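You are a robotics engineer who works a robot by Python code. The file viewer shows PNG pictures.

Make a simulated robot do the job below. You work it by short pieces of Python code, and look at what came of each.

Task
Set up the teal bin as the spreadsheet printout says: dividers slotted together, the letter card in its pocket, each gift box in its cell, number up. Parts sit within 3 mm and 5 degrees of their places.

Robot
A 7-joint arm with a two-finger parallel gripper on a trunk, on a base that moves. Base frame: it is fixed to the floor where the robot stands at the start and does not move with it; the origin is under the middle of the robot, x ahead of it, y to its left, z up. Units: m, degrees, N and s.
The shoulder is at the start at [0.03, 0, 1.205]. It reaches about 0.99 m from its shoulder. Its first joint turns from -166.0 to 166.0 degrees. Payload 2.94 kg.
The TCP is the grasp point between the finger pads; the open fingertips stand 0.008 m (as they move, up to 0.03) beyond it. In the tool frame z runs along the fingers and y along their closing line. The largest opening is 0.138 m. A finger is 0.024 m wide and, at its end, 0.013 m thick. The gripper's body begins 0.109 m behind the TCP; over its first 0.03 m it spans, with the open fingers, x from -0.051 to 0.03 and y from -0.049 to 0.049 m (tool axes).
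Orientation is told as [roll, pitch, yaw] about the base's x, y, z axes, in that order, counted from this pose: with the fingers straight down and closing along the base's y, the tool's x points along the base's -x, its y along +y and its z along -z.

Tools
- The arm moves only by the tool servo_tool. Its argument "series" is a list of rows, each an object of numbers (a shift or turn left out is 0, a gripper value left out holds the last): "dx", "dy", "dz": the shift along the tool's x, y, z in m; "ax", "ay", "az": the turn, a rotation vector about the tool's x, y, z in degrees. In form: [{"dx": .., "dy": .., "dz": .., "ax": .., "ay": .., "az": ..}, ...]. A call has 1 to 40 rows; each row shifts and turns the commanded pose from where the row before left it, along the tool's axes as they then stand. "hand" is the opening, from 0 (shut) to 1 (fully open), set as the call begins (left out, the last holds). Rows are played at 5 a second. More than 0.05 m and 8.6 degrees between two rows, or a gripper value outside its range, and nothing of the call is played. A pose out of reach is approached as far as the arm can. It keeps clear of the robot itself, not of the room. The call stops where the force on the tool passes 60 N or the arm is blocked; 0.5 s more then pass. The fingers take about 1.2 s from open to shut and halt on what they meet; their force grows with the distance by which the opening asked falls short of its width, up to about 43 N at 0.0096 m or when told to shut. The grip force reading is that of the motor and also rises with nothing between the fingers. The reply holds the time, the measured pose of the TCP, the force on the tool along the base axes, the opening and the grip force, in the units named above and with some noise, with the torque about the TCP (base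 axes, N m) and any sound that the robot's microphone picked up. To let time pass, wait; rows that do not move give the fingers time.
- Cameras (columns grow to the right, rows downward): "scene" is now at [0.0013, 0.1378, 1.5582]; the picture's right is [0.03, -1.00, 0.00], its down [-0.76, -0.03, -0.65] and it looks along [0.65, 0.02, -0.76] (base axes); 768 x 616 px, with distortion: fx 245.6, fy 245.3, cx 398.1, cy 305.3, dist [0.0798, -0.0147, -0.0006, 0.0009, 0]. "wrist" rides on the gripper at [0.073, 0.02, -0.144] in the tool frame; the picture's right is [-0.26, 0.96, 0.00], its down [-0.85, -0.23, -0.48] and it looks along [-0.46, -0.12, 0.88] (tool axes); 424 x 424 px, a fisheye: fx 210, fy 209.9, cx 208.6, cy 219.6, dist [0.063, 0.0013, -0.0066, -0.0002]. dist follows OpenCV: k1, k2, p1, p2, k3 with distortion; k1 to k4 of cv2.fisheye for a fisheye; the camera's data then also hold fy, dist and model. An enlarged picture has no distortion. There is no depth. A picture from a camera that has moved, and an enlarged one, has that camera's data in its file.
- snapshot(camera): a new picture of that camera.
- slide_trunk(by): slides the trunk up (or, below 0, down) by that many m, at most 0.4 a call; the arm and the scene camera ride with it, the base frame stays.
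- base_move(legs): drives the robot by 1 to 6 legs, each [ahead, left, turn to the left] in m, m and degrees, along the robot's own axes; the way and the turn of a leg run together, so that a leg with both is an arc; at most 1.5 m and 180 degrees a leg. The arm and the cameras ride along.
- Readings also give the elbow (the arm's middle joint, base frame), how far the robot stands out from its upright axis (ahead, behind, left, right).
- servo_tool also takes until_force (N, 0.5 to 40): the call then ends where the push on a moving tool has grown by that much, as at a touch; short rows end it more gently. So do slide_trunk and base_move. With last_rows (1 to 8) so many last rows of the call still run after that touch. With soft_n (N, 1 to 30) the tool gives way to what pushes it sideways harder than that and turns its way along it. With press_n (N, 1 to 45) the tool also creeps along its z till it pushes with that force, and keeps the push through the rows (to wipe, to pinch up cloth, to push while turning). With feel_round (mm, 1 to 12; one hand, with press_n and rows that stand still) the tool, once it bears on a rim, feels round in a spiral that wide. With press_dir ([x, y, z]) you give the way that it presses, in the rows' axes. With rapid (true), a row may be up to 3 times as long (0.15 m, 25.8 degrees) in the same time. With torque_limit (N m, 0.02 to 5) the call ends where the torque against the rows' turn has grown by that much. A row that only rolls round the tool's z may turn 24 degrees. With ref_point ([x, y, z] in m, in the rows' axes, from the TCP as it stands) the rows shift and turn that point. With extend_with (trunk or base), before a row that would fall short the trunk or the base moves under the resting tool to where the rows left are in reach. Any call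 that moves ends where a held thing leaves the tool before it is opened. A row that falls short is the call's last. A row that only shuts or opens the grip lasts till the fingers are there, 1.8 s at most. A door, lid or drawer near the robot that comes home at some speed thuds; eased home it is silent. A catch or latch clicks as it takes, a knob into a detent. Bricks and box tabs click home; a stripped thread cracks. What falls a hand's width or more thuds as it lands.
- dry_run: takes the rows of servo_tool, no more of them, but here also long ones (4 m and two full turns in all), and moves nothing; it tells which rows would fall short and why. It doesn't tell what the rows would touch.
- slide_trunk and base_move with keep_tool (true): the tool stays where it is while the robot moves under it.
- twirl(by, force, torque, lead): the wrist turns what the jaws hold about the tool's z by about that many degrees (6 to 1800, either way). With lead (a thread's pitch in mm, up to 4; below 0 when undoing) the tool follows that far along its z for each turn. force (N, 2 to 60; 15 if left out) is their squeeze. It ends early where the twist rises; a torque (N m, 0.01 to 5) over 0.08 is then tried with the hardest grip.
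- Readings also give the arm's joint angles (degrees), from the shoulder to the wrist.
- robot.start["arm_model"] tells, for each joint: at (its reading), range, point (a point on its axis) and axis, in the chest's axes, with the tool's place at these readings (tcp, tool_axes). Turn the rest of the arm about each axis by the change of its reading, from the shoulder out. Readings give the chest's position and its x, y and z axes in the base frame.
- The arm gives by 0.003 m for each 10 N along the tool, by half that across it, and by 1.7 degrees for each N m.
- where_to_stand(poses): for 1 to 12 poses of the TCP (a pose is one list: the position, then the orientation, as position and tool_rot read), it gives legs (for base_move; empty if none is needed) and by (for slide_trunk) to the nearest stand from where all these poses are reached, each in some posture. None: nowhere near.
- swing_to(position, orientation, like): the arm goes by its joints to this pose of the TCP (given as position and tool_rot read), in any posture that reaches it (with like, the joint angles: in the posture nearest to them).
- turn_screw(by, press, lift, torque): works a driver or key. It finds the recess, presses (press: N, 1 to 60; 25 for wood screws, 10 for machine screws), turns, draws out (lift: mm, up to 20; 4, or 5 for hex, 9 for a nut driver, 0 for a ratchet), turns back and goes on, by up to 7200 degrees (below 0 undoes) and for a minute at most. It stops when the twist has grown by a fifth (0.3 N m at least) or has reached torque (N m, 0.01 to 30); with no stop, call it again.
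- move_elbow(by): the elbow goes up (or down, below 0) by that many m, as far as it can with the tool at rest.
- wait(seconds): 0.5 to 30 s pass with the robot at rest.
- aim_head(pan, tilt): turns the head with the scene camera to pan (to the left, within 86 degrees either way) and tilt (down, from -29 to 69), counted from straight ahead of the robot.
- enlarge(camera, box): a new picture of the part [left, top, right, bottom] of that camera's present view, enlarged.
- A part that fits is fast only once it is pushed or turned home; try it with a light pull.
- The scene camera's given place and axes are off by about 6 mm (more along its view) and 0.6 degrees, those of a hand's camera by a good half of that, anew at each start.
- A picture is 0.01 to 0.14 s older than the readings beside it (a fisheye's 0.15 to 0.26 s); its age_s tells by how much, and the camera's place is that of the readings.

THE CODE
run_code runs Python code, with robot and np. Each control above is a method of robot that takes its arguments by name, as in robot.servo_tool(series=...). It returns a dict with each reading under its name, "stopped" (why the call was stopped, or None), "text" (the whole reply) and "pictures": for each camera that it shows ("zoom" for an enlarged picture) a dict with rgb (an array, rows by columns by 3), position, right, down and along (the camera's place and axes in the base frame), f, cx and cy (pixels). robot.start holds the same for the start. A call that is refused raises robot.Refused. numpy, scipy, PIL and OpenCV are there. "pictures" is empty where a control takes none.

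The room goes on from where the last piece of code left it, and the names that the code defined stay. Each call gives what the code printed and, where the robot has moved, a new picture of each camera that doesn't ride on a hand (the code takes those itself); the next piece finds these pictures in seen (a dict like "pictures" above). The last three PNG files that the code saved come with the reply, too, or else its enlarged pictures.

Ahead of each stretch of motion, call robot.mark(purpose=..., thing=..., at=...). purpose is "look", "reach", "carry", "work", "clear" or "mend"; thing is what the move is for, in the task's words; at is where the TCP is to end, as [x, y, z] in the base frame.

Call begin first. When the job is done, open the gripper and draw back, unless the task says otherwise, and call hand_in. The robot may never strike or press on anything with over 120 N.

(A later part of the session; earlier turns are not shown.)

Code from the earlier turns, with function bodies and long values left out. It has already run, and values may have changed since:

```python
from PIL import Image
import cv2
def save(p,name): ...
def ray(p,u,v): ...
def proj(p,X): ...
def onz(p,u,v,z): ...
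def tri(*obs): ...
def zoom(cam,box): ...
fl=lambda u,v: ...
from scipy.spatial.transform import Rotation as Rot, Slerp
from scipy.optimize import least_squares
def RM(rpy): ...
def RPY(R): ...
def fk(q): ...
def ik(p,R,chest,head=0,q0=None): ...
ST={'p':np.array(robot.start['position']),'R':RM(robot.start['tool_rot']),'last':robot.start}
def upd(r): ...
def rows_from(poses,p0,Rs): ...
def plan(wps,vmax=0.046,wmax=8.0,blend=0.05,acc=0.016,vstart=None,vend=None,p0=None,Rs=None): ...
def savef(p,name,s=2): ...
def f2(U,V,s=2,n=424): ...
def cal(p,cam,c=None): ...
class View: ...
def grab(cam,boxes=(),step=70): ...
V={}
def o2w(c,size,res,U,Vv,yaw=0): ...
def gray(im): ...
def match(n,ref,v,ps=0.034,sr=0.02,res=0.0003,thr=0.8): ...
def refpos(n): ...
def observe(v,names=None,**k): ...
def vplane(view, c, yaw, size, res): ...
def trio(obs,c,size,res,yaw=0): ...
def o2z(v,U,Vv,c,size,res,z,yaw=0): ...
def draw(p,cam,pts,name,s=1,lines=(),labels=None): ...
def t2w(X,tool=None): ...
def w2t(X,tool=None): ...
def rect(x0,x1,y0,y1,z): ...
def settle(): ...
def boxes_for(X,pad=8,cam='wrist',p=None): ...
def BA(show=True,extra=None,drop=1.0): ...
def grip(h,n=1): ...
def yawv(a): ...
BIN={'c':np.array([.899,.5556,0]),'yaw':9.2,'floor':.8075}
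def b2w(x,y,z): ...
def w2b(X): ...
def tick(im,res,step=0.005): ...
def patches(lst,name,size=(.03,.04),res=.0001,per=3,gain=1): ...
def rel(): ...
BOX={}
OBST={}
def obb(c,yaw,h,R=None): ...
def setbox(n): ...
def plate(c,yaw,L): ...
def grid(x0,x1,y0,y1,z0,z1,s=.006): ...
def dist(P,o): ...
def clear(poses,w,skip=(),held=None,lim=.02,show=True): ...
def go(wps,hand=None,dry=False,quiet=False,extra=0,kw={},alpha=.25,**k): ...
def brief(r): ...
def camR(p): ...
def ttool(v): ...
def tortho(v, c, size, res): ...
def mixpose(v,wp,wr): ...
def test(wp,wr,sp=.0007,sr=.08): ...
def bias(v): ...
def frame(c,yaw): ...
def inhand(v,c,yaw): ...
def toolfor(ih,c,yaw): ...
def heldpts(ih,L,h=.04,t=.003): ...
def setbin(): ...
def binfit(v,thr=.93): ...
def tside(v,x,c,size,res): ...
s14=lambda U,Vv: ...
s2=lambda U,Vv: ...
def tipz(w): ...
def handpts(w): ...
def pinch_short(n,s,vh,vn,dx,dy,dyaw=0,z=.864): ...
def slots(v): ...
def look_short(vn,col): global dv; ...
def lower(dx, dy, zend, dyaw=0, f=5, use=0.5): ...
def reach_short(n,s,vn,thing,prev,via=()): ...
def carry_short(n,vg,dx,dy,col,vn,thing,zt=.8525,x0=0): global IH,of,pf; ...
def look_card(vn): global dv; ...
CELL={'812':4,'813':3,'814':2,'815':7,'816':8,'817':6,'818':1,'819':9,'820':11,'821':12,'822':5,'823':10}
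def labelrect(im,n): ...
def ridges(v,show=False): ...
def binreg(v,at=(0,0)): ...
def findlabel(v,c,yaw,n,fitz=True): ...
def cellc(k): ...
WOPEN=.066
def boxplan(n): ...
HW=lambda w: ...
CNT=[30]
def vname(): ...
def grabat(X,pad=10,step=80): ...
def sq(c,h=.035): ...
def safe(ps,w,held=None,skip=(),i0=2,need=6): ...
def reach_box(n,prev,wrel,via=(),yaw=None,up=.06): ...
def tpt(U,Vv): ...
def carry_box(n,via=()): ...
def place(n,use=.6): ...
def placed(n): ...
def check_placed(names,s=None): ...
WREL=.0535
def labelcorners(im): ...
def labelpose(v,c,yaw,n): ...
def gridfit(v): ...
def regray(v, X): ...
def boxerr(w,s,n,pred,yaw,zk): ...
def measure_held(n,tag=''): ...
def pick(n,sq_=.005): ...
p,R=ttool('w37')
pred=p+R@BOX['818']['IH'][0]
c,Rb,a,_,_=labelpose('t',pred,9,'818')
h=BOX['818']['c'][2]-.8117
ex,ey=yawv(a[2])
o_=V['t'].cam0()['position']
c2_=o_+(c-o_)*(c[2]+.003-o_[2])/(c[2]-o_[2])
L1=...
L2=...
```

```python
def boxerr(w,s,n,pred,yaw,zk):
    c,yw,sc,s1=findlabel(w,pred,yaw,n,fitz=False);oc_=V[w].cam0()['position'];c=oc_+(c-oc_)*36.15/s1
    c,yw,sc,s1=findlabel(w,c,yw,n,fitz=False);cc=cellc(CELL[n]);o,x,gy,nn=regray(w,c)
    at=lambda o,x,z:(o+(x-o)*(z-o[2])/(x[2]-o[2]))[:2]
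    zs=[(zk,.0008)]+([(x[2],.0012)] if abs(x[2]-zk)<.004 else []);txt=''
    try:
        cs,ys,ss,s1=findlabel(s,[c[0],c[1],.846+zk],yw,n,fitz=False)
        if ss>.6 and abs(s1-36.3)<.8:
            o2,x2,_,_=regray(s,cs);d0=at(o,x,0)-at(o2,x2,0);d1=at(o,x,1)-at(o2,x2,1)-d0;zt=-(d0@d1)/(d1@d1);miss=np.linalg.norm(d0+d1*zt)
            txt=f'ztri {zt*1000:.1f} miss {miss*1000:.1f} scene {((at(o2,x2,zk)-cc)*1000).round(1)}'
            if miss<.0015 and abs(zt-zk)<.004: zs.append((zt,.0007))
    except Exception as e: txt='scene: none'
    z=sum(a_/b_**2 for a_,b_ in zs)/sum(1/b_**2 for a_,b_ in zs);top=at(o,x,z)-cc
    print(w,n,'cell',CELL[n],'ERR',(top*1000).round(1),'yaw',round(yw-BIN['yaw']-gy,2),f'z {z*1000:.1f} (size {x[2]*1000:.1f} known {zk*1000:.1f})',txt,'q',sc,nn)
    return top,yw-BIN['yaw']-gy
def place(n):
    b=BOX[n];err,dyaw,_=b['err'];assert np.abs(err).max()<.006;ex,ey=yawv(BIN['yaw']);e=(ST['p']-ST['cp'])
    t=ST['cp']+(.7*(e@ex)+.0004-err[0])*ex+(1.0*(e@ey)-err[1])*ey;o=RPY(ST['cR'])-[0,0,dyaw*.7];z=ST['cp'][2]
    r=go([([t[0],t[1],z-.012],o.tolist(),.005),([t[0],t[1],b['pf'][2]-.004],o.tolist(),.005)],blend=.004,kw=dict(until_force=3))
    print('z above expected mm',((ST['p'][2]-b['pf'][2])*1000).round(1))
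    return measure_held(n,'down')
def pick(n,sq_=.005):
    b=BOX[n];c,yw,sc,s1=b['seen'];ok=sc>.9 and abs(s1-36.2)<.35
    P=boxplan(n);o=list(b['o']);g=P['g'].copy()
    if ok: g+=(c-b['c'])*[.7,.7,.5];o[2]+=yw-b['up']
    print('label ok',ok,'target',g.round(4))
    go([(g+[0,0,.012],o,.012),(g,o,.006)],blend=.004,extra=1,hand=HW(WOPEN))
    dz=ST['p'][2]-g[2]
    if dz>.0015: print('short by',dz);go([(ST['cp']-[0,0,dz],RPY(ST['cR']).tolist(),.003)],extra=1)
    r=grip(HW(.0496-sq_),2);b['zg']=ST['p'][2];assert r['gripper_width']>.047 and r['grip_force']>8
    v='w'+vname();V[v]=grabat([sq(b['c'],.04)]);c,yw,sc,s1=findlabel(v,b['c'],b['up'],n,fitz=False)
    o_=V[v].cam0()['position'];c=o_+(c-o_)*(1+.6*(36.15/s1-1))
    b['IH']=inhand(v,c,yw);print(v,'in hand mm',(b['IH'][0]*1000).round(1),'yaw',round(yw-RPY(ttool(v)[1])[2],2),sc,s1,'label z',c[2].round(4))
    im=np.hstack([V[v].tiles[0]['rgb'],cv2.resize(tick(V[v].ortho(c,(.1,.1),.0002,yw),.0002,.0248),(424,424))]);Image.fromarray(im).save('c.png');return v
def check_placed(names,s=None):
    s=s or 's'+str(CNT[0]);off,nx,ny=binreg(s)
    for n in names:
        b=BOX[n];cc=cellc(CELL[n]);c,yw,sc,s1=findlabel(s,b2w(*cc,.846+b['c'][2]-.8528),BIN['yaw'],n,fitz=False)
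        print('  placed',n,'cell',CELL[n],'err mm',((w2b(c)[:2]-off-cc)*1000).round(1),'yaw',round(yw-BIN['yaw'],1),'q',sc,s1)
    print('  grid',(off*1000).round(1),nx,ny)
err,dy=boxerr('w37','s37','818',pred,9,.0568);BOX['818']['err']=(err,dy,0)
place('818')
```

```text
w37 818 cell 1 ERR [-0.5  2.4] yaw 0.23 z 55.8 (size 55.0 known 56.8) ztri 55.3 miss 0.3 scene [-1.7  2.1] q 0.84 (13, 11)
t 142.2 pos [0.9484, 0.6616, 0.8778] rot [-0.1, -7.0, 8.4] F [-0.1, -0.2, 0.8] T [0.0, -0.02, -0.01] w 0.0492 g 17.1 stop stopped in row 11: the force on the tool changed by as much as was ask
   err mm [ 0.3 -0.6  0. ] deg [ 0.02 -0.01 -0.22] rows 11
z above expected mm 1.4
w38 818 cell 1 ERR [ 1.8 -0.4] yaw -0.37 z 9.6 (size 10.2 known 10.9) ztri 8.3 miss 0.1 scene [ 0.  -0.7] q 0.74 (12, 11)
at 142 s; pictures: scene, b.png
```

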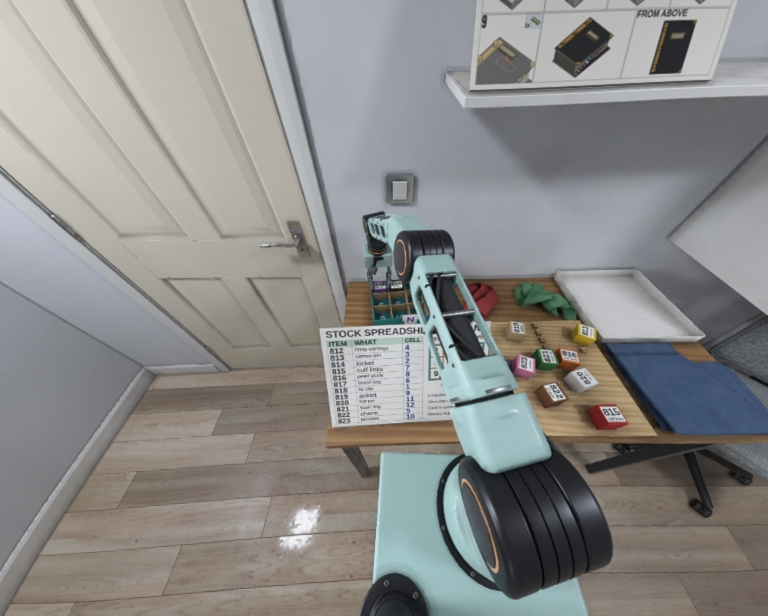

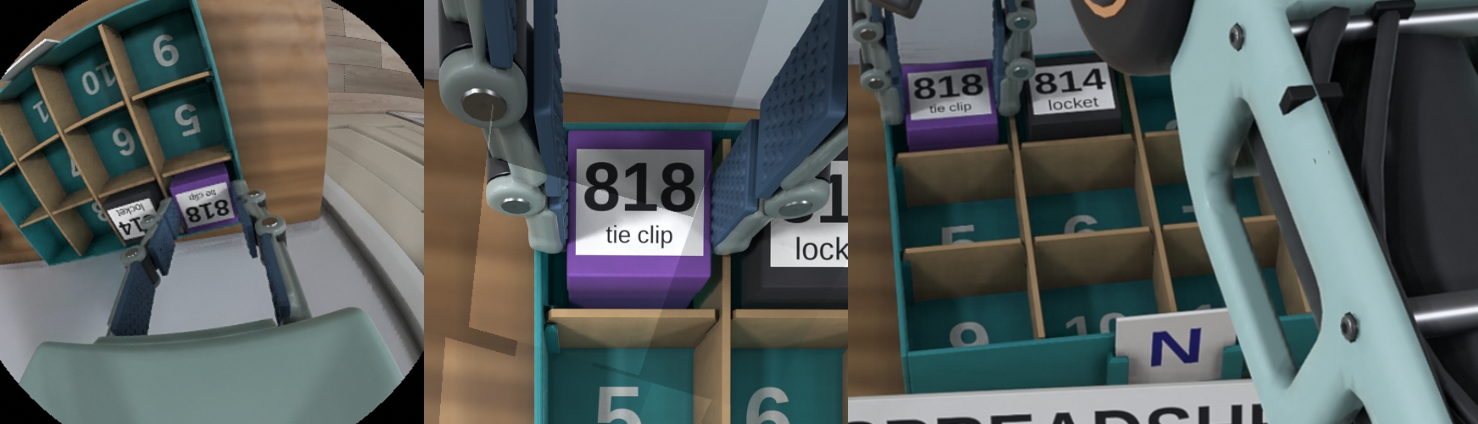

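```python
def place(n):
    b=BOX[n];err,dyaw,_=b['err'];assert np.abs(err).max()<.006;ex,ey=yawv(BIN['yaw']);e=(ST['p']-ST['cp'])
    t=ST['cp']+(.7*(e@ex)-err[0])*ex+(.9*(e@ey)-err[1])*ey;o=RPY(ST['cR'])-[0,0,dyaw*.5];z=ST['cp'][2]
    r=go([([t[0],t[1],z-.012],o.tolist(),.005),([t[0],t[1],b['pf'][2]-.004],o.tolist(),.005)],blend=.004,kw=dict(until_force=3))
    print('z above expected mm',((ST['p'][2]-b['pf'][2])*1000).round(1))
    return measure_held(n,'down')
placed('818');DONE=['814','818']
v=reach_box('813','gift box 818 in cell 1',WREL);check_placed(DONE)
assert BOX['813']['seen'][2]>.85
pick('813');carry_box('813')
```

```text
21 rows every row is in reach
clear {'fing-813': 17.7}
t 142.8 pos [0.9484, 0.6616, 0.8778] rot [0.0, -7.1, 8.4] F [0.22, -0.12, 0.47] T [0.01, 0.0, -0.01] w 0.0533 g 0.0 stop 
t 147.5 pos [0.7554, -0.0487, 0.9107] rot [0.1, -7.1, 66.3] F [0.54, 0.11, 0.02] T [-0.03, 0.01, -0.02] w 0.0533 g 0.0 stop 
   err mm [ 0.1 -0.6  2.7] deg [0.13 0.05 0.11] rows 23
[54.9, 76.7, 26.5, 34.2, -20.1, 74.7, -107.7]
w39 label 813 match 0.96 aspect 36.2 offset mm [-1.6 -1.2 -0.7] yaw -0.02 bias [-0.2 -1.5  0.5]
  placed 814 cell 2 err mm [-2.4 -0.5] yaw -0.1 q 0.97 36.4
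  placed 818 cell 1 err mm [ 1.6 -0.8] yaw -0.4 q 0.96 36.3
  grid [0.1 0.3] 13 18
label ok True target [ 0.7542 -0.049   0.8812]
t 148.7 pos [0.7555, -0.049, 0.8837] rot [0.1, -7.1, 66.3] F [-0.2, 0.7, -0.7] T [0.0, 0.03, 0.01] w 0.0663 g 0.1 stop 
   err mm [ 1.3 -0.   2.5] deg [0.13 0.05 0.12] rows 5
short by 0.0025302986833863894
t 149.4 pos [0.7544, -0.0487, 0.8799] rot [0.1, -7.1, 66.3] F [0.6, 0.2, 0.2] T [0.0, -0.02, 0.02] w 0.0663 g 0.1 stop 
   err mm [-0.1  0.3  0.6] deg [0.1  0.04 0.09] rows 2
t 150.4 pos [0.7544, -0.0488, 0.8801] rot [0.1, -7.1, 66.3] F [-0.03, -0.27, -0.14] T [-0.01, 0.0, 0.0] w 0.0491 g 16.7 stop 
w40 in hand mm [-1.1  0.3 20. ] yaw 0.16 0.93 36.2 label z 0.8608
20 rows every row is in reach
clear {'held-binF': 9.9, 'held-s_mid': 9.9, 'held-longF': 10.2, 'held-s_right': 10.7, 'held-814p': 17.0}
t 155.1 pos [0.9709, 0.5323, 0.9219] rot [-0.2, -7.1, 8.9] F [0.21, 0.24, -0.21] T [-0.01, -0.01, 0.01] w 0.0491 g 16.7 stop 
   err mm [ 0.5  0.8 -0.4] deg [-0.25 -0.17 -0.03] rows 23
[-3.0, 67.5, 11.8, 48.7, -12.8, 57.7, 4.3]
w41 813 cell 3 ERR [3.7 0.5] yaw -0.06 z 55.0 (size 55.9 known 55.8) ztri 54.1 miss 0.2 scene [2.3 0.6] q 0.83 (16, 18)
at 155 s; pictures: scene, c.png, a.png
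```

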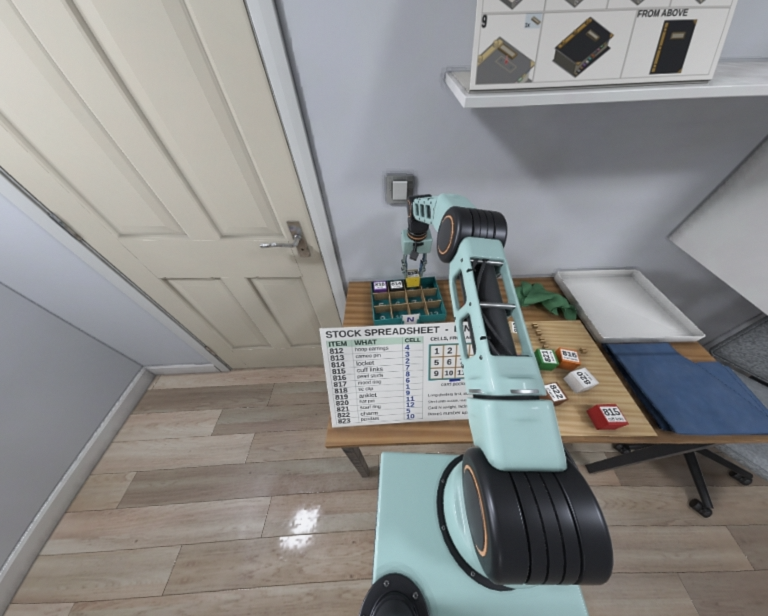

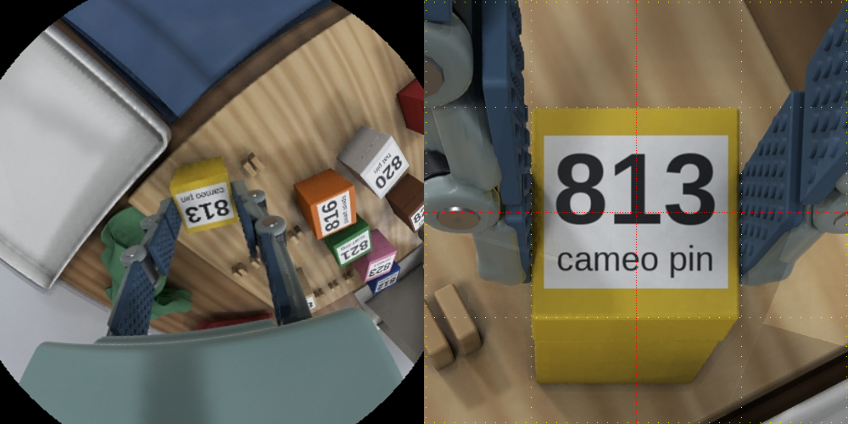

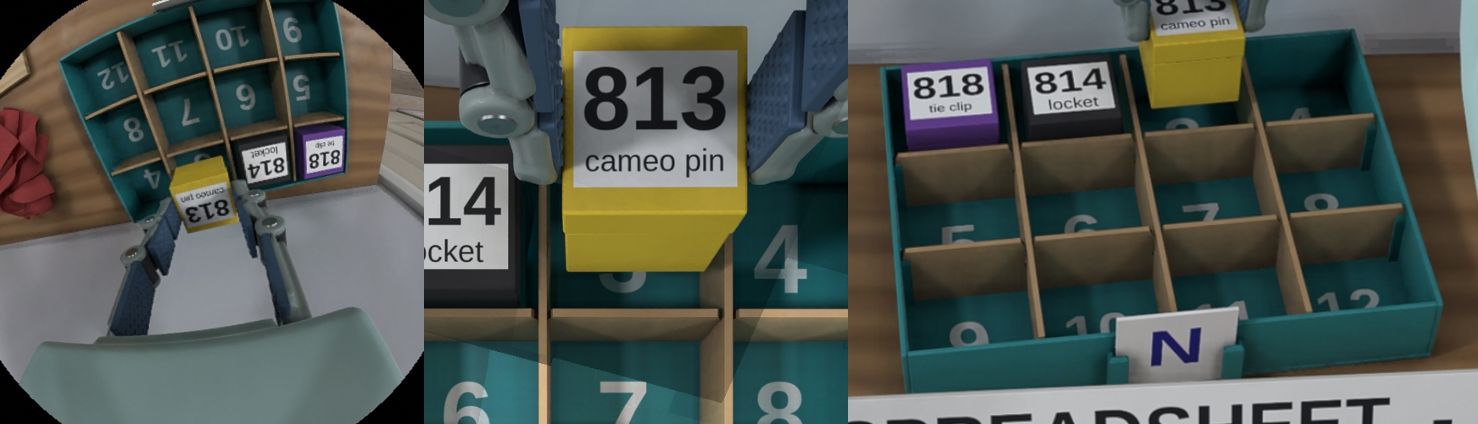

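```python
def check2(names,w=None):
    w=w or 'w'+str(CNT[0])
    for n in names:
        zk=BOX[n]['c'][2]-.8528;boxerr(w,'s'+w[1:],n,b2w(*cellc(CELL[n]),.846+zk),BIN['yaw'],zk)
check2(['814'])
place('813')
```

```text
w41 814 cell 2 ERR [-2.3 -0.2] yaw -0.23 z 9.7 (size 10.6 known 9.6) ztri 9.5 miss 0.3 scene [-2.5 -0.4] q 0.99 (16, 18)
t 157.9 pos [0.9689, 0.5294, 0.876] rot [-0.2, -7.1, 8.9] F [0.5, -0.6, 0.7] T [0.04, 0.02, 0.01] w 0.0491 g 16.5 stop stopped in row 11: the force on the tool changed by as much as was ask
   err mm [ 1.7 -1.8  0. ] deg [-0.19 -0.13 -0.06] rows 11
z above expected mm 1.7
w42 813 cell 3 ERR [ 0.8 -0.6] yaw -0.04 z 8.4 (size 8.9 known 9.9) ztri 7.0 miss 0.1 scene [-1.3 -0.2] q 0.81 (16, 15)
at 158 s; pictures: scene, b.png
```

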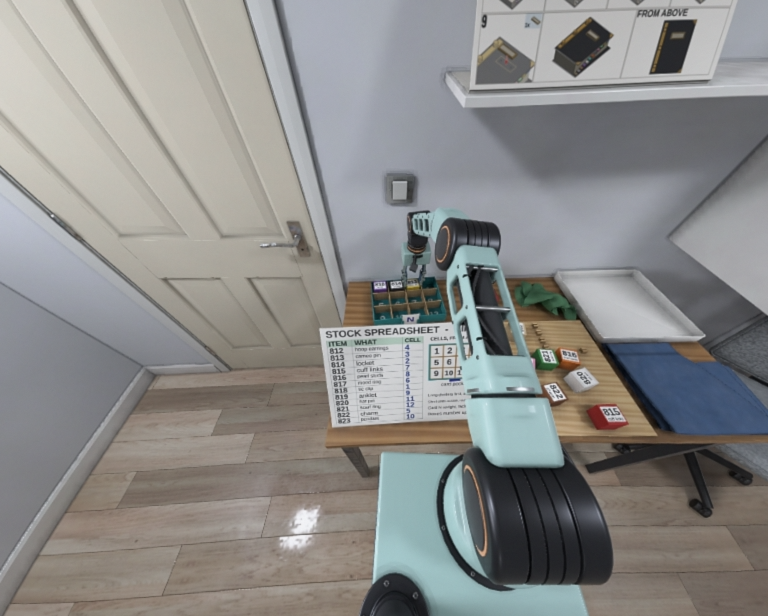

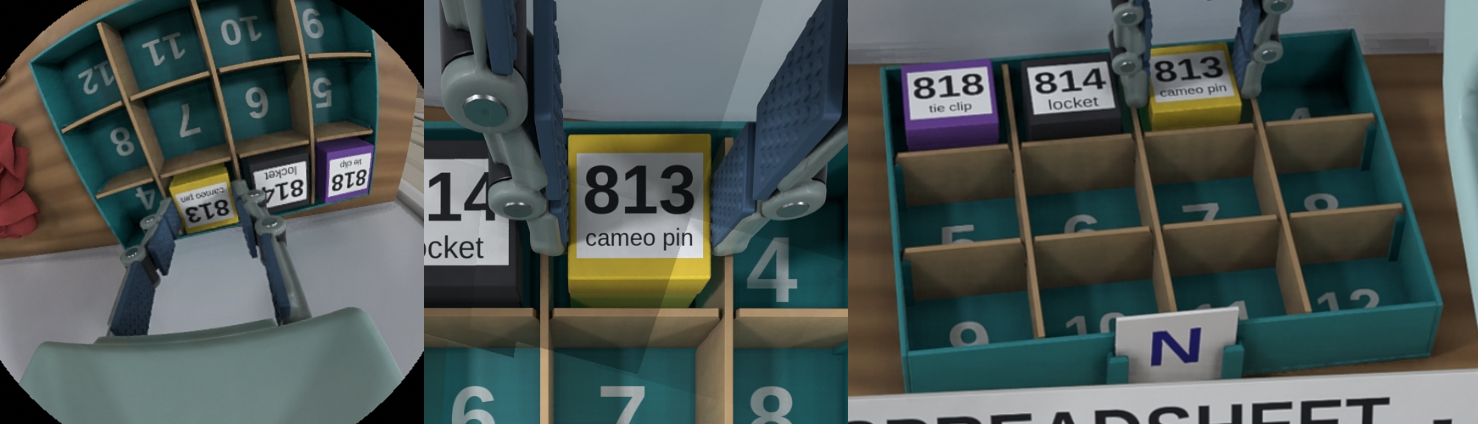

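```python
def cellc(k): r_,c_=divmod(k-1,4);return np.array([(1-r_)*.0671-.0001,(1.5-c_)*.0671-.0006])
placed('813');DONE.append('813')
n='814';b=BOX[n];P=boxplan(n);ex,ey=yawv(BIN['yaw'])
g=P['pf']-.0027*ex-.0002*ey+[0,0,.001];p=ST['cp'];oc=RPY(ST['cR']).tolist();print(g,p)
robot.mark(purpose='clear',thing='gift box 813 in cell 3',at=(p+[0,0,.03]).tolist());grip(HW(WREL))
robot.mark(purpose='mend',thing='gift box 814, 2.7 mm off the middle of cell 2',at=g.tolist())
wps=[(p+[0,0,.032],oc,.02),(g+[0,0,.03],P['of'],.025),(g+[0,0,.016],P['of'],.008)]
go(wps,blend=.01,extra=3)
v='w'+vname();V[v]=grabat([sq(b2w(*cellc(2),.85),.1)]);s='s'+v[1:];V[s]=grab('scene',[[362,265,452,330]],step=90)
c,yw,sc,s1=findlabel(v,b2w(*cellc(2),.856),BIN['yaw'],n);tl=ttool(v);print('814 in tool',(w2t(c,tl)*1000).round(1),sc,s1,'z',c[2],bias(v))
check_placed(DONE)
Image.fromarray(np.hstack([V[v].tiles[0]['rgb'],cv2.resize(V[s].tiles[1]['rgb'][140:530,110:690],(630,424))])).save('a.png')
```

```text
[0.9577 0.5973 0.8771] [0.9676 0.5307 0.876 ]
t 158.6 pos [0.9673, 0.531, 0.8743] rot [-0.2, -7.1, 8.9] F [-0.03, 0.47, 0.68] T [0.04, -0.01, -0.01] w 0.0538 g 0.4 stop 
t 160.6 pos [0.958, 0.5977, 0.8914] rot [-0.2, -7.1, 8.9] F [-0.22, 0.36, -0.1] T [0.01, -0.02, 0.01] w 0.0538 g 0.1 stop 
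   err mm [ 0.3  0.4 -1.7] deg [-0.18 -0.13 -0.19] rows 10
814 in tool [[ 3.7 -0.4 34.2]] 0.85 36.1 z 0.8556160797752945 (array([-0.0006,  0.0001,  0.0014]), array([-0.0919,  0.0709, -0.1304]))
  placed 814 cell 2 err mm [-2.8 -0.7] yaw -0.1 q 0.83 36.4
  placed 818 cell 1 err mm [ 1.3 -1.3] yaw -0.3 q 0.94 36.3
  placed 813 cell 3 err mm [-0.8 -0.2] yaw 0.1 q 0.9 36.3
  grid [0.  0.3] 10 16
at 161 s; pictures: scene, a.png
```

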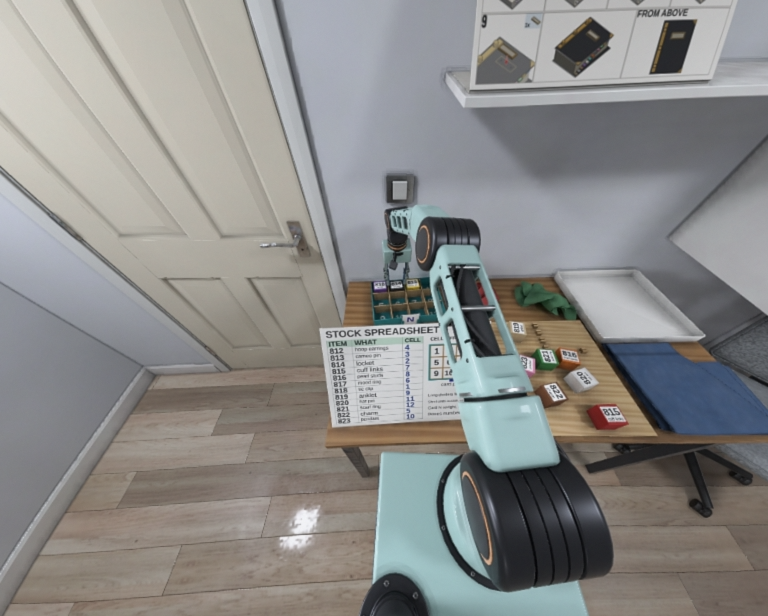

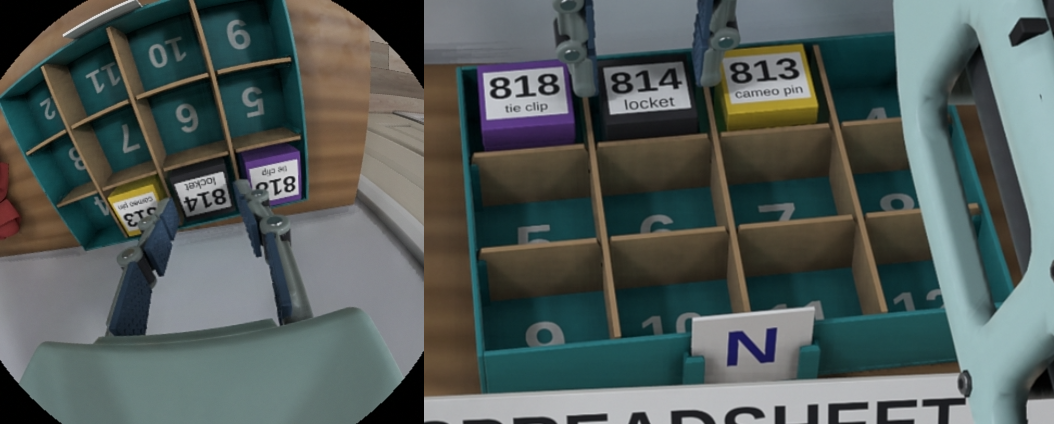

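```python
o=RPY(ST['cR']).tolist();t=ST['cp']-.0001*ey
r=go([([t[0],t[1],.8785],o,.004)],kw=dict(until_force=2));print('stopped',r['stopped'],ST['p'][2])
assert ST['p'][2]<.881
r=grip(HW(.0446),2);b['zg']=ST['p'][2]+.0058;b['pf']=ST['p'].copy()
v='w'+vname();V[v]=grabat([sq(b2w(*cellc(2),.856),.04)]);c,yw,sc,s1=findlabel(v,b2w(*cellc(2),.856),BIN['yaw'],n,fitz=False);b['IH']=inhand(v,c,yw);print(b['IH'][0])
err,dy=measure_held(n,'x');e=ST['p']-ST['cp'];print('e',(e*1000).round(1))
t=ST['cp']+.5*e*[1,1,0]-err[0]*ex-err[1]*ey*.5+[0,0,.0004]
go([(t,RPY(ST['cR']).tolist(),.0015)],extra=2);measure_held(n,'x')
```

```text
t 161.8 pos [0.9587, 0.5964, 0.8763] rot [-0.2, -7.1, 8.9] F [0.3, 0.2, -0.3] T [0.01, 0.03, -0.01] w 0.0538 g 0.0 stop 
   err mm [ 0.9 -0.9 -2.2] deg [-0.14 -0.1  -0.14] rows 4
stopped None 0.8763
t 162.6 pos [0.9588, 0.5963, 0.8764] rot [-0.1, -6.7, 8.9] F [-0.18, 0.06, -0.07] T [0.0, -0.02, 0.02] w 0.049 g 17.4 stop 
[0.0008 0.0002 0.0212]
w45 814 cell 2 ERR [-3.   0.3] yaw 0.07 z 10.0 (size 9.8 known 9.9) ztri 10.1 miss 0.5 scene [-2.9 -0.2] q 0.83 (15, 15)
e [ 0.8 -0.8 -1.6]
t 163.7 pos [0.9614, 0.5994, 0.878] rot [0.0, -6.7, 8.8] F [0.29, -0.37, -0.39] T [0.01, 0.02, -0.01] w 0.049 g 17.4 stop 
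   err mm [-0.   2.4 -0.3] deg [ 0.03  0.35 -0.18] rows 5
w46 814 cell 2 ERR [0.8 0.5] yaw 0.07 z 11.2 (size 11.5 known 11.5) ztri 10.8 miss 0.5 scene [ 0.4 -0. ] q 0.82 (16, 15)
at 164 s; pictures: scene, b.png
```

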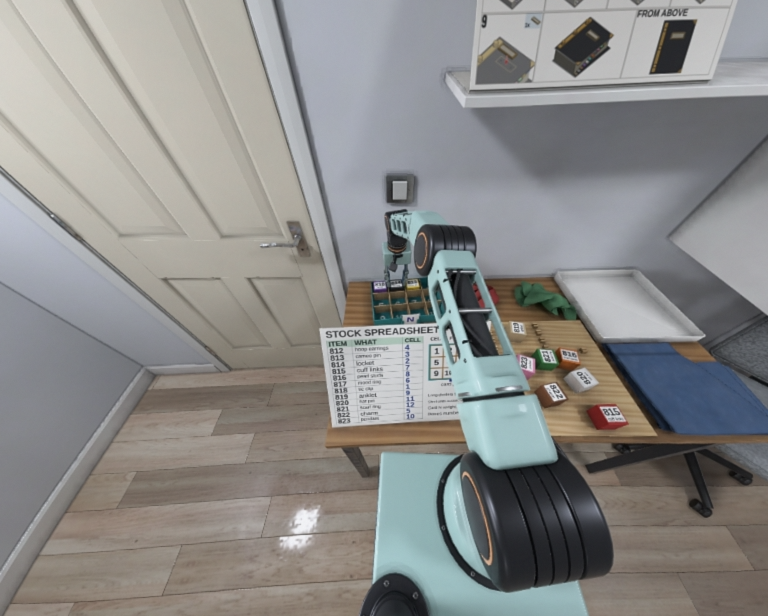

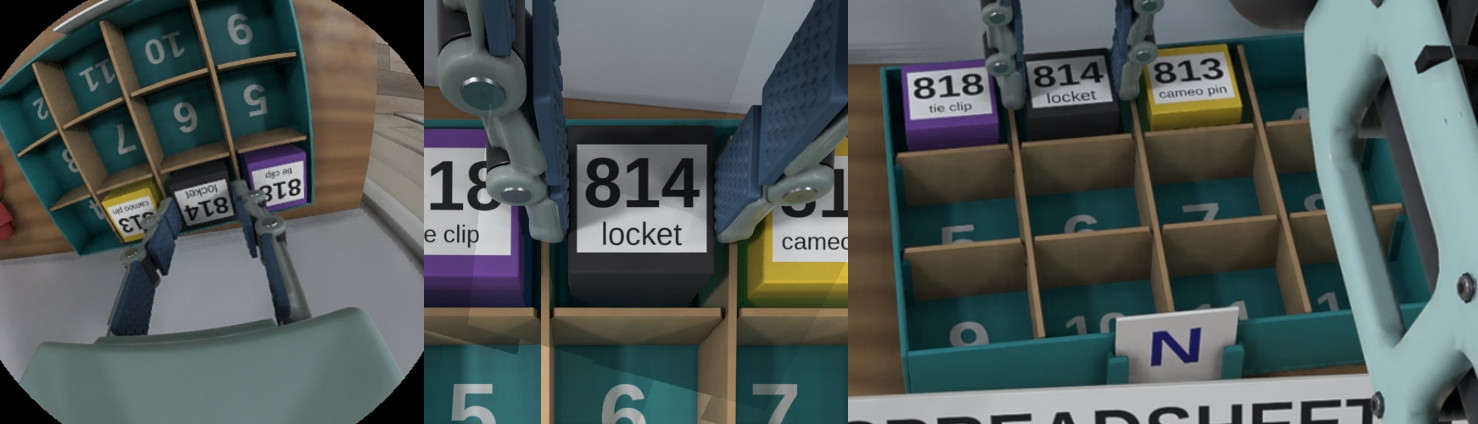

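```python
r=go([(ST['cp']-[0,0,.004],RPY(ST['cR']).tolist(),.002)],kw=dict(until_force=2));measure_held('814','x')
assert np.abs(BOX['814']['err'][0]).max()<.0022
WREL=.0528
v=reach_box('812','gift box 814 in cell 2',WREL,via=[([.78,.29,.945],[0,-7,50])]);check_placed(DONE)
assert BOX['812']['seen'][2]>.85
pick('812');carry_box('812',via=[([.77,.285,.972],[0,-7,52])])
```

```text
t 164.8 pos [0.9617, 0.5978, 0.8773] rot [-0.1, -6.6, 8.9] F [-0.5, -0.5, 0.2] T [0.01, 0.03, 0.01] w 0.049 g 16.9 stop stopped in row 3: the force on the tool changed by as much as was aske
   err mm [0.3 0.2 0. ] deg [-0.09  0.35 -0.05] rows 3
w47 814 cell 2 ERR [0.8 0.3] yaw 0.06 z 10.1 (size 10.2 known 9.9) ztri 10.1 miss 0.5 scene [ 1.  -0.2] q 0.78 (16, 15)
16 rows every row is in reach
clear {'fing-812': 17.6, 'body-sheet': 25.8}
t 165.3 pos [0.9598, 0.598, 0.8773] rot [-0.2, -6.6, 8.9] F [-0.16, 0.58, 0.44] T [0.01, -0.02, -0.03] w 0.0523 g 0.1 stop 
t 169.0 pos [0.6114, 0.2604, 0.906] rot [0.0, -7.1, 77.9] F [-0.08, 0.26, -0.3] T [-0.01, -0.02, 0.02] w 0.0523 g 0.0 stop 
   err mm [-0.1 -2.5  0.4] deg [ 0.1  -0.02  0.1 ] rows 18
[59.0, 38.3, 31.5, 123.7, -27.3, 27.6, -85.9]
w48 label 812 match 0.98 aspect 36.1 offset mm [-0.8 -2.3  1.5] yaw -0.01 bias [-0.9 -0.3  1.4]
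  placed 814 cell 2 err mm [ 1.3 -0.1] yaw 0.1 q 0.97 36.4
  placed 818 cell 1 err mm [ 1.3 -1.3] yaw -0.4 q 0.96 36.4
  placed 813 cell 3 err mm [-0.8 -0.1] yaw 0.0 q 0.97 36.3
  grid [0.  0.3] 14 18
label ok True target [0.611  0.2612 0.8798]
t 170.2 pos [0.6116, 0.2596, 0.8799] rot [0.0, -7.1, 77.9] F [0.5, 0.0, 0.7] T [0.01, 0.01, -0.03] w 0.0665 g 0.2 stop 
   err mm [ 0.6 -1.6  0.1] deg [ 0.1  -0.02  0.11] rows 5
t 171.5 pos [0.6115, 0.2596, 0.8801] rot [0.0, -7.1, 77.9] F [-0.17, 0.01, 0.64] T [0.01, 0.05, -0.01] w 0.0492 g 17.0 stop 
w49 in hand mm [-1.9  0.3 21.9] yaw 0.28 0.91 35.9 label z 0.8577
16 rows every row is in reach
clear {'held-binR': 9.9, 'held-binF': 10.0, 'held-s_right': 10.6, 'held-longF': 10.9, 'held-813p': 17.3}
t 173.7 pos [0.7749, 0.2932, 0.9751] rot [0.7, -6.9, 51.5] F [0.3, -0.4, -0.2] T [-0.08, 0.06, 0.0] w 0.0443 g 0.1 stop stopped in row 9: the held thing left the tool; the commanded pose is 
   err mm [ 0.8 -1.3  3.1] deg [0.36 0.6  5.12] rows 19
[40.4, 40.7, 28.7, 98.1, -16.6, 44.3, -57.6]
Traceback (most recent call last):
  File "code83", line 7, in <module>
    pick('812');carry_box('812',via=[([.77,.285,.972],[0,-7,52])])
                ~~~~~~~~~^^^^^^^^^^^^^^^^^^^^^^^^^^^^^^^^^^^^^^^^^
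  File "code71", line 21, in carry_box
    r=go(wps,blend=.035,extra=3);print(ST['last']['joint angles']);assert not r['stopped'] and r['gripper_width']>.046
                                                                          ^^^^^^^^^^^^^^^^^^^^^^^^^^^^^^^^^^^^^^^^^^^^
AssertionError
at 174 s; pictures: scene, b.png, a.png, c.png
```

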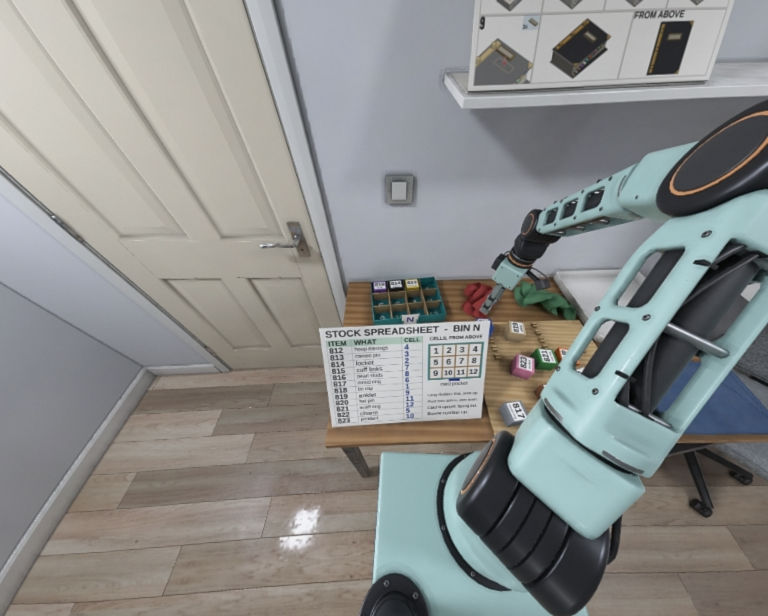

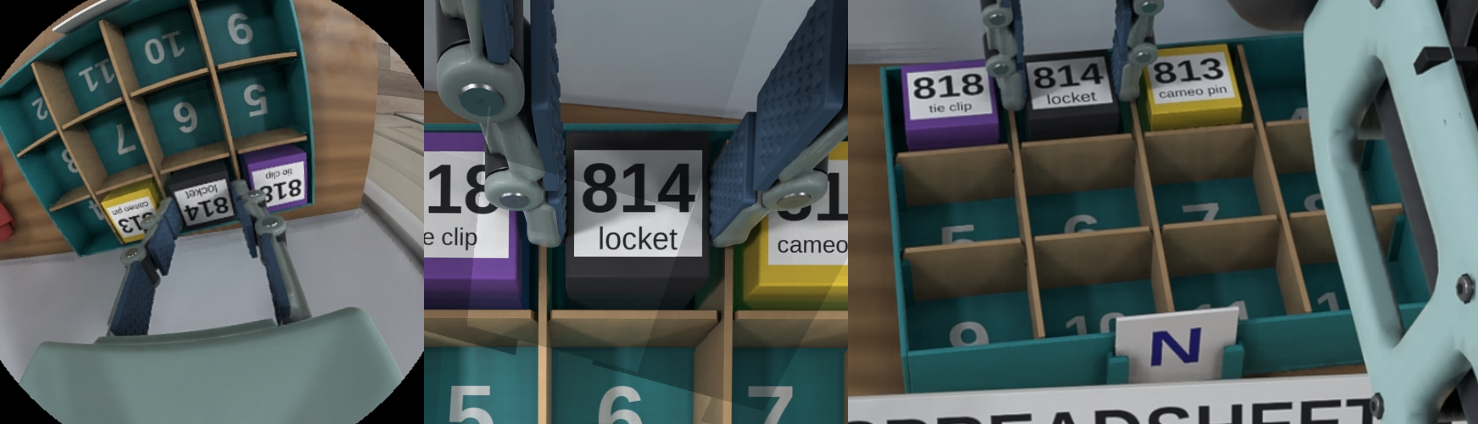

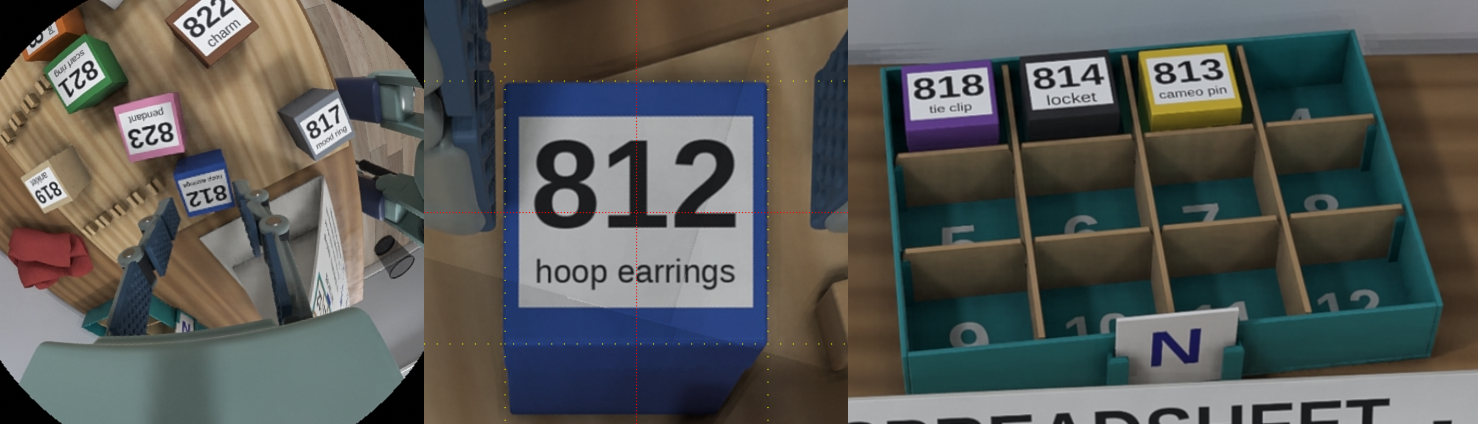

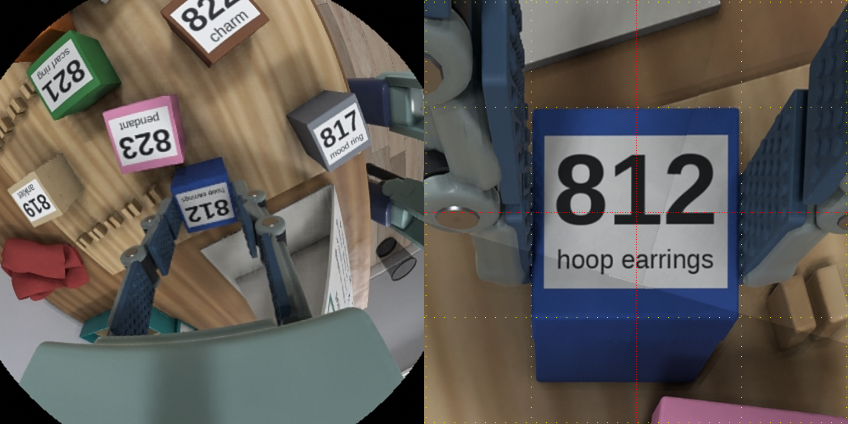

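```python
print(ST['last']['text'])
r=settle();brief(r)
v='w'+vname();V[v]=grabat([sq([.76,.29,.83],.09)]);save(V[v].tiles[0],'a.png');s='s'+v[1:];V[s]=grab('scene',[[362,265,452,330],[460,290,560,380]],step=90)
Image.fromarray(tick(V[v].ortho([.75,.29,.858],(.26,.26),.0003),.0003,.02)).save('b.png');save(zoom('scene',[460,290,560,380]),'c.png')
```

```text
clock: 173.7
position: [0.7749, 0.2932, 0.9751]
tool_rot: [0.7, -6.9, 51.5]
ft_force: [0.3, -0.4, -0.2]
torque: [-0.08, 0.06, 0.0]
gripper_width: 0.0443
grip_force: 0.1
joint angles: [40.4, 40.7, 28.7, 98.1, -16.6, 44.3, -57.6]
elbow: [0.4742, 0.2805, 1.4611]
joints allow a turn about the tool's z of: [280.0, -150.0]
trunk travel left (down, up): [-0.424, 0.029]
robot x, y, heading: [0.2372, 0.4341, -0.1]
stands out: [0.583, 0.283, 0.283, 0.283]
chest position: [0.2404, 0.4354, 1.2047]
chest axes: [[1.0, 0.0015, -0.0008], [-0.0015, 1.0, -0.0007], [0.0008, 0.0007, 1.0]]
head pan, tilt: [2.0, 49.4]
stopped in row 9: the held thing left the tool; the commanded pose is now the measured one
t 174.2 pos [0.7742, 0.292, 0.9756] rot [0.7, -6.7, 51.6] F [-0.02, 0.35, 0.05] T [0.01, 0.01, -0.01] w 0.0443 g 0.1 stop
at 174 s; pictures: scene, a.png, b.png, c.png
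```

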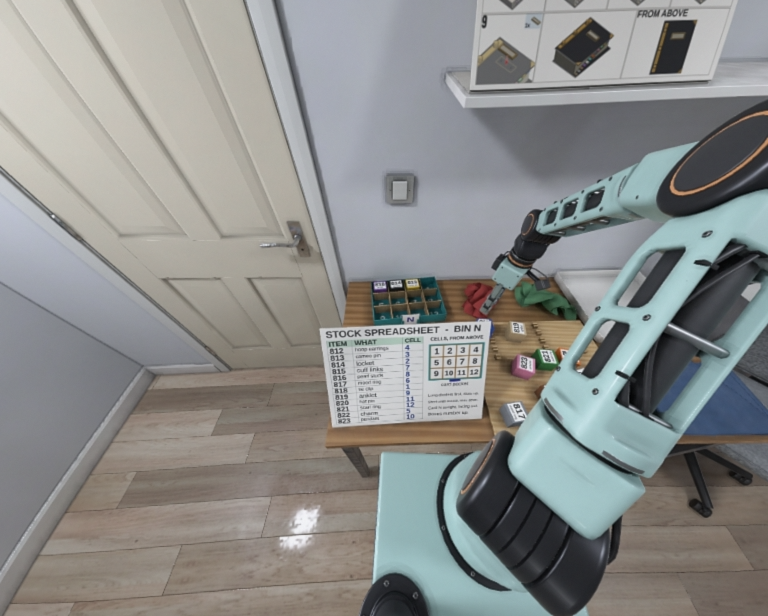

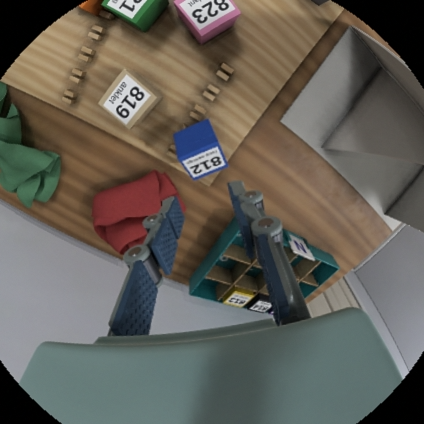

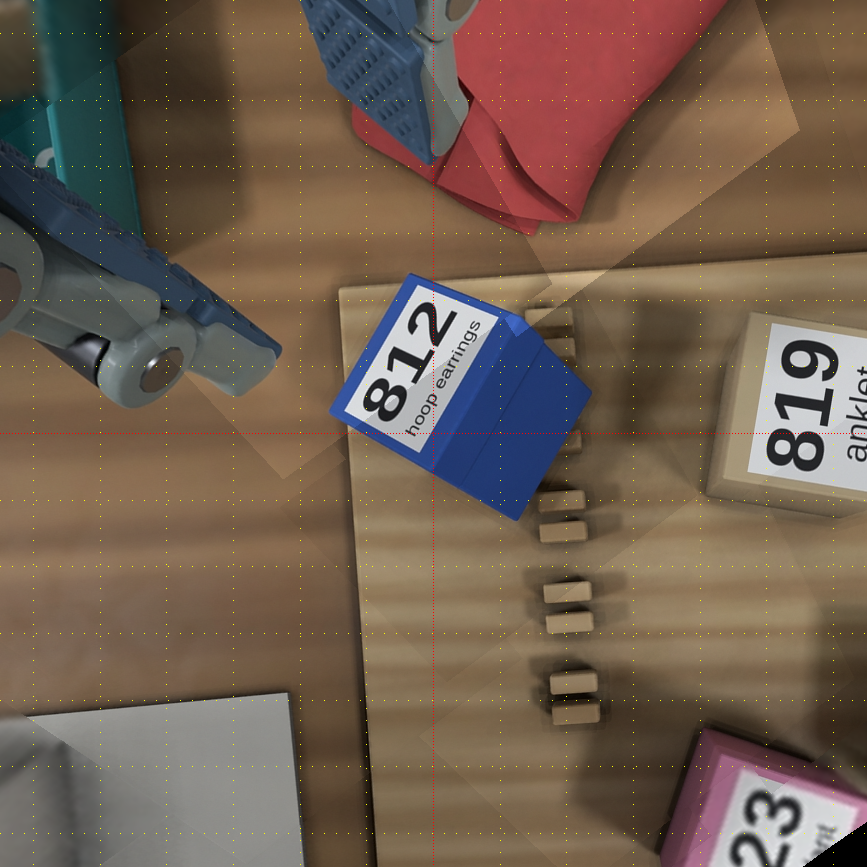

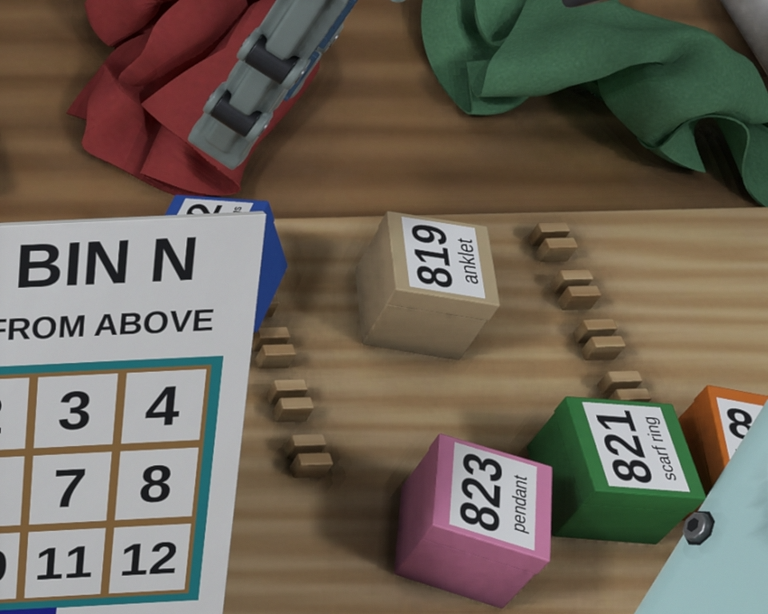

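```python
Z=zoom('wrist',[165,112,240,187]);V[v].tiles.append(Z);pZ=cal(Z,'wrist');oo2=([.75,.29,.858],(.26,.26),.0003)
# label corners picked in the top-down picture: text top-left, top-right, bottom-right, bottom-left
pk=[(344,411),(420,285),(498,318),(419,453)]
uv=np.array([proj(pZ,o2w(*oo2,*q))[0] for q in pk])
obj=np.array([[.01808,.0221,0],[.01808,-.0221,0],[-.01808,-.0221,0],[-.01808,.0221,0]]);h=.0466
uv2=np.array([proj(pZ,o2w(*oo2,*q))[0] for q in [(517,521),(592,394)]]);obj2=np.array([[-.0243,.0243,-h],[-.0243,-.0243,-h]])
def f(x):
    R=Rot.from_rotvec(x[3:]).as_matrix();return np.r_[(proj(pZ,x[:3]+obj@R.T)-uv).ravel(),.5*(proj(pZ,x[:3]+obj2@R.T)-uv2).ravel()]
s_=least_squares(f,np.r_[.77,.29,.865,Rot.from_euler('xyz',[0,25,60],degrees=True).as_rotvec()],x_scale=[1e-3]*3+[.02]*3)
cF=s_.x[:3];RF=Rot.from_rotvec(s_.x[3:]).as_matrix();print(cF,Rot.from_matrix(RF).as_euler('xyz',degrees=True),s_.fun.round(1))
def planeimg(view,c,R,size=.06,res=.0002):
    n_=int(round(size/res));i,j=np.meshgrid(np.arange(n_)-(n_-1)/2,np.arange(n_)-(n_-1)/2,indexing='ij');return view.sample(c-i[...,None]*res*R[:,0]-j[...,None]*res*R[:,1])
def cube(c,R,h): 
    T=np.array(rect(-.0248,.0248,-.0248,.0248,0));B_=np.array(rect(-.0245,.0245,-.0245,.0245,-h));return [c+T@R.T,c+B_@R.T]+[c+np.array([T[i],B_[i]])@R.T for i in range(4)]
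print('corners z',(cF+np.array(rect(-.0245,.0245,-.0245,.0245,-h))[:4]@RF.T).round(4))
ZS=zoom('scene',[465,305,515,350])
Image.fromarray(np.hstack([draw(Z,'wrist',[],None,1.45,cube(cF,RF,h))[:614],draw(ZS,'scene',[],None,1,cube(cF,RF,h))[:614]])).save('a.png')
Image.fromarray(tick(planeimg(V[v],cF,RF),.0002,.0248)).save('b.png')
```

```text
[0.7688 0.2932 0.8629] [-0.4775 30.2162 59.032 ] [-1.4  0.3  1.7  0.7 -0.1 -0.7  0.   0.3  0.1 -0.7 -0.6 -0.6]
corners z [[0.7672 0.2422 0.8351]
 [0.789  0.2785 0.8104]
 [0.7469 0.3036 0.8101]
 [0.7251 0.2672 0.8348]]
at 174 s; pictures: a.png, b.png
```

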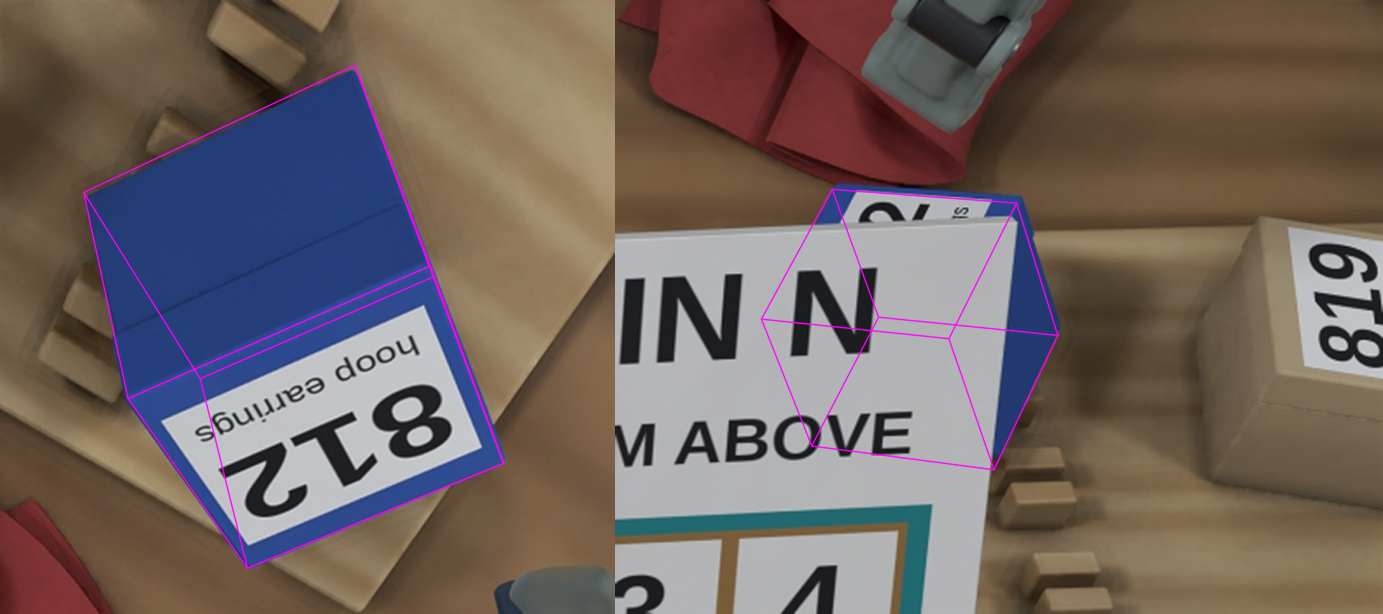

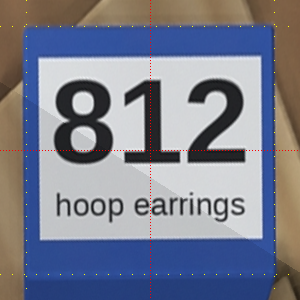

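```python
oc_=pZ['position'];cF=oc_+(cF-oc_)*(1-.0014/(oc_[2]-.81));print(cF)
OBST['812']=obb(cF-RF[:,2]*h/2,0,[.0248,.0248,h/2],RF)
Rt=RF@RM([0,-7,0]);ot=RPY(Rt).round(2).tolist();ZIN=.0175
gF=cF+RF[:,2]*ZIN+RF[:,0]*-.0012+bias(v)[0]*.5;print(gF,ot,w2t(cF,(gF,Rt)))
wps=[(gF+RF[:,2]*.06,ot,.03),(gF+RF[:,2]*.028,ot,.015)]
ST['yaw']=51.6;ps=go(wps,dry=True,blend=.02);clear(ps+[(gF,Rt)],WOPEN,lim=.04)
robot.mark(purpose='mend',thing='gift box 812, slipped onto the rack',at=gF.tolist())
go(wps,blend=.02,extra=3,hand=HW(WOPEN))
v='w'+vname();V[v]=grabat([sq(cF,.04)]);save(V[v].tiles[0],'a.png')
def refit(v,c,R):
    for it in range(3):
        di,dj,da,s1,s2_=labelrect(planeimg(V[v],c,R),'');c=c-di*.0002*R[:,0]-dj*.0002*R[:,1];R=R@Rot.from_euler('z',da,degrees=True).as_matrix()
        o_=V[v].cam0()['position'];c=o_+(c-o_)*(36.15/(s1*.2)+44.2/(s2_*.2))/2
    return c,R,s1*.2,s2_*.2
c1,R1,a1,a2=refit(v,cF,RF);print((c1-cF)*1000,a1,a2,Rot.from_matrix(R1).as_euler('xyz',degrees=True),bias(v),w2t(c1,ttool(v)))
Image.fromarray(tick(planeimg(V[v],c1,R1,.1),.0002,.0248)).save('b.png')
```

```text
[0.7685 0.2929 0.864 ]
[0.7728 0.2992 0.8803] [-0.45, 23.22, 59.1] [[0.0006 0.0007 0.018 ]]
9 rows every row is in reach
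clear mm [(('fing', '812'), (np.float64(7.5), 9)), (('fing', 'red'), (np.float64(15.7), 9))] of 10
t 176.7 pos [0.7783, 0.3102, 0.9068] rot [0.1, 23.2, 63.1] F [0.3, 0.18, -0.08] T [0.0, 0.0, 0.02] w 0.0664 g 0.0 stop 
   err mm [-1.6 -1.2  2.3] deg [0.26 0.43 3.78] rows 12
[  0.2032   0.7723 -21.3053] 40.14936544866372 40.18380261834401 [-0.2139 30.2189 59.5559] (array([-0.0002,  0.0004, -0.0002]), array([-0.0715,  0.0131, -0.1348])) [[-0.0079  0.0014  0.0665]]
at 177 s; pictures: scene, a.png, b.png
```

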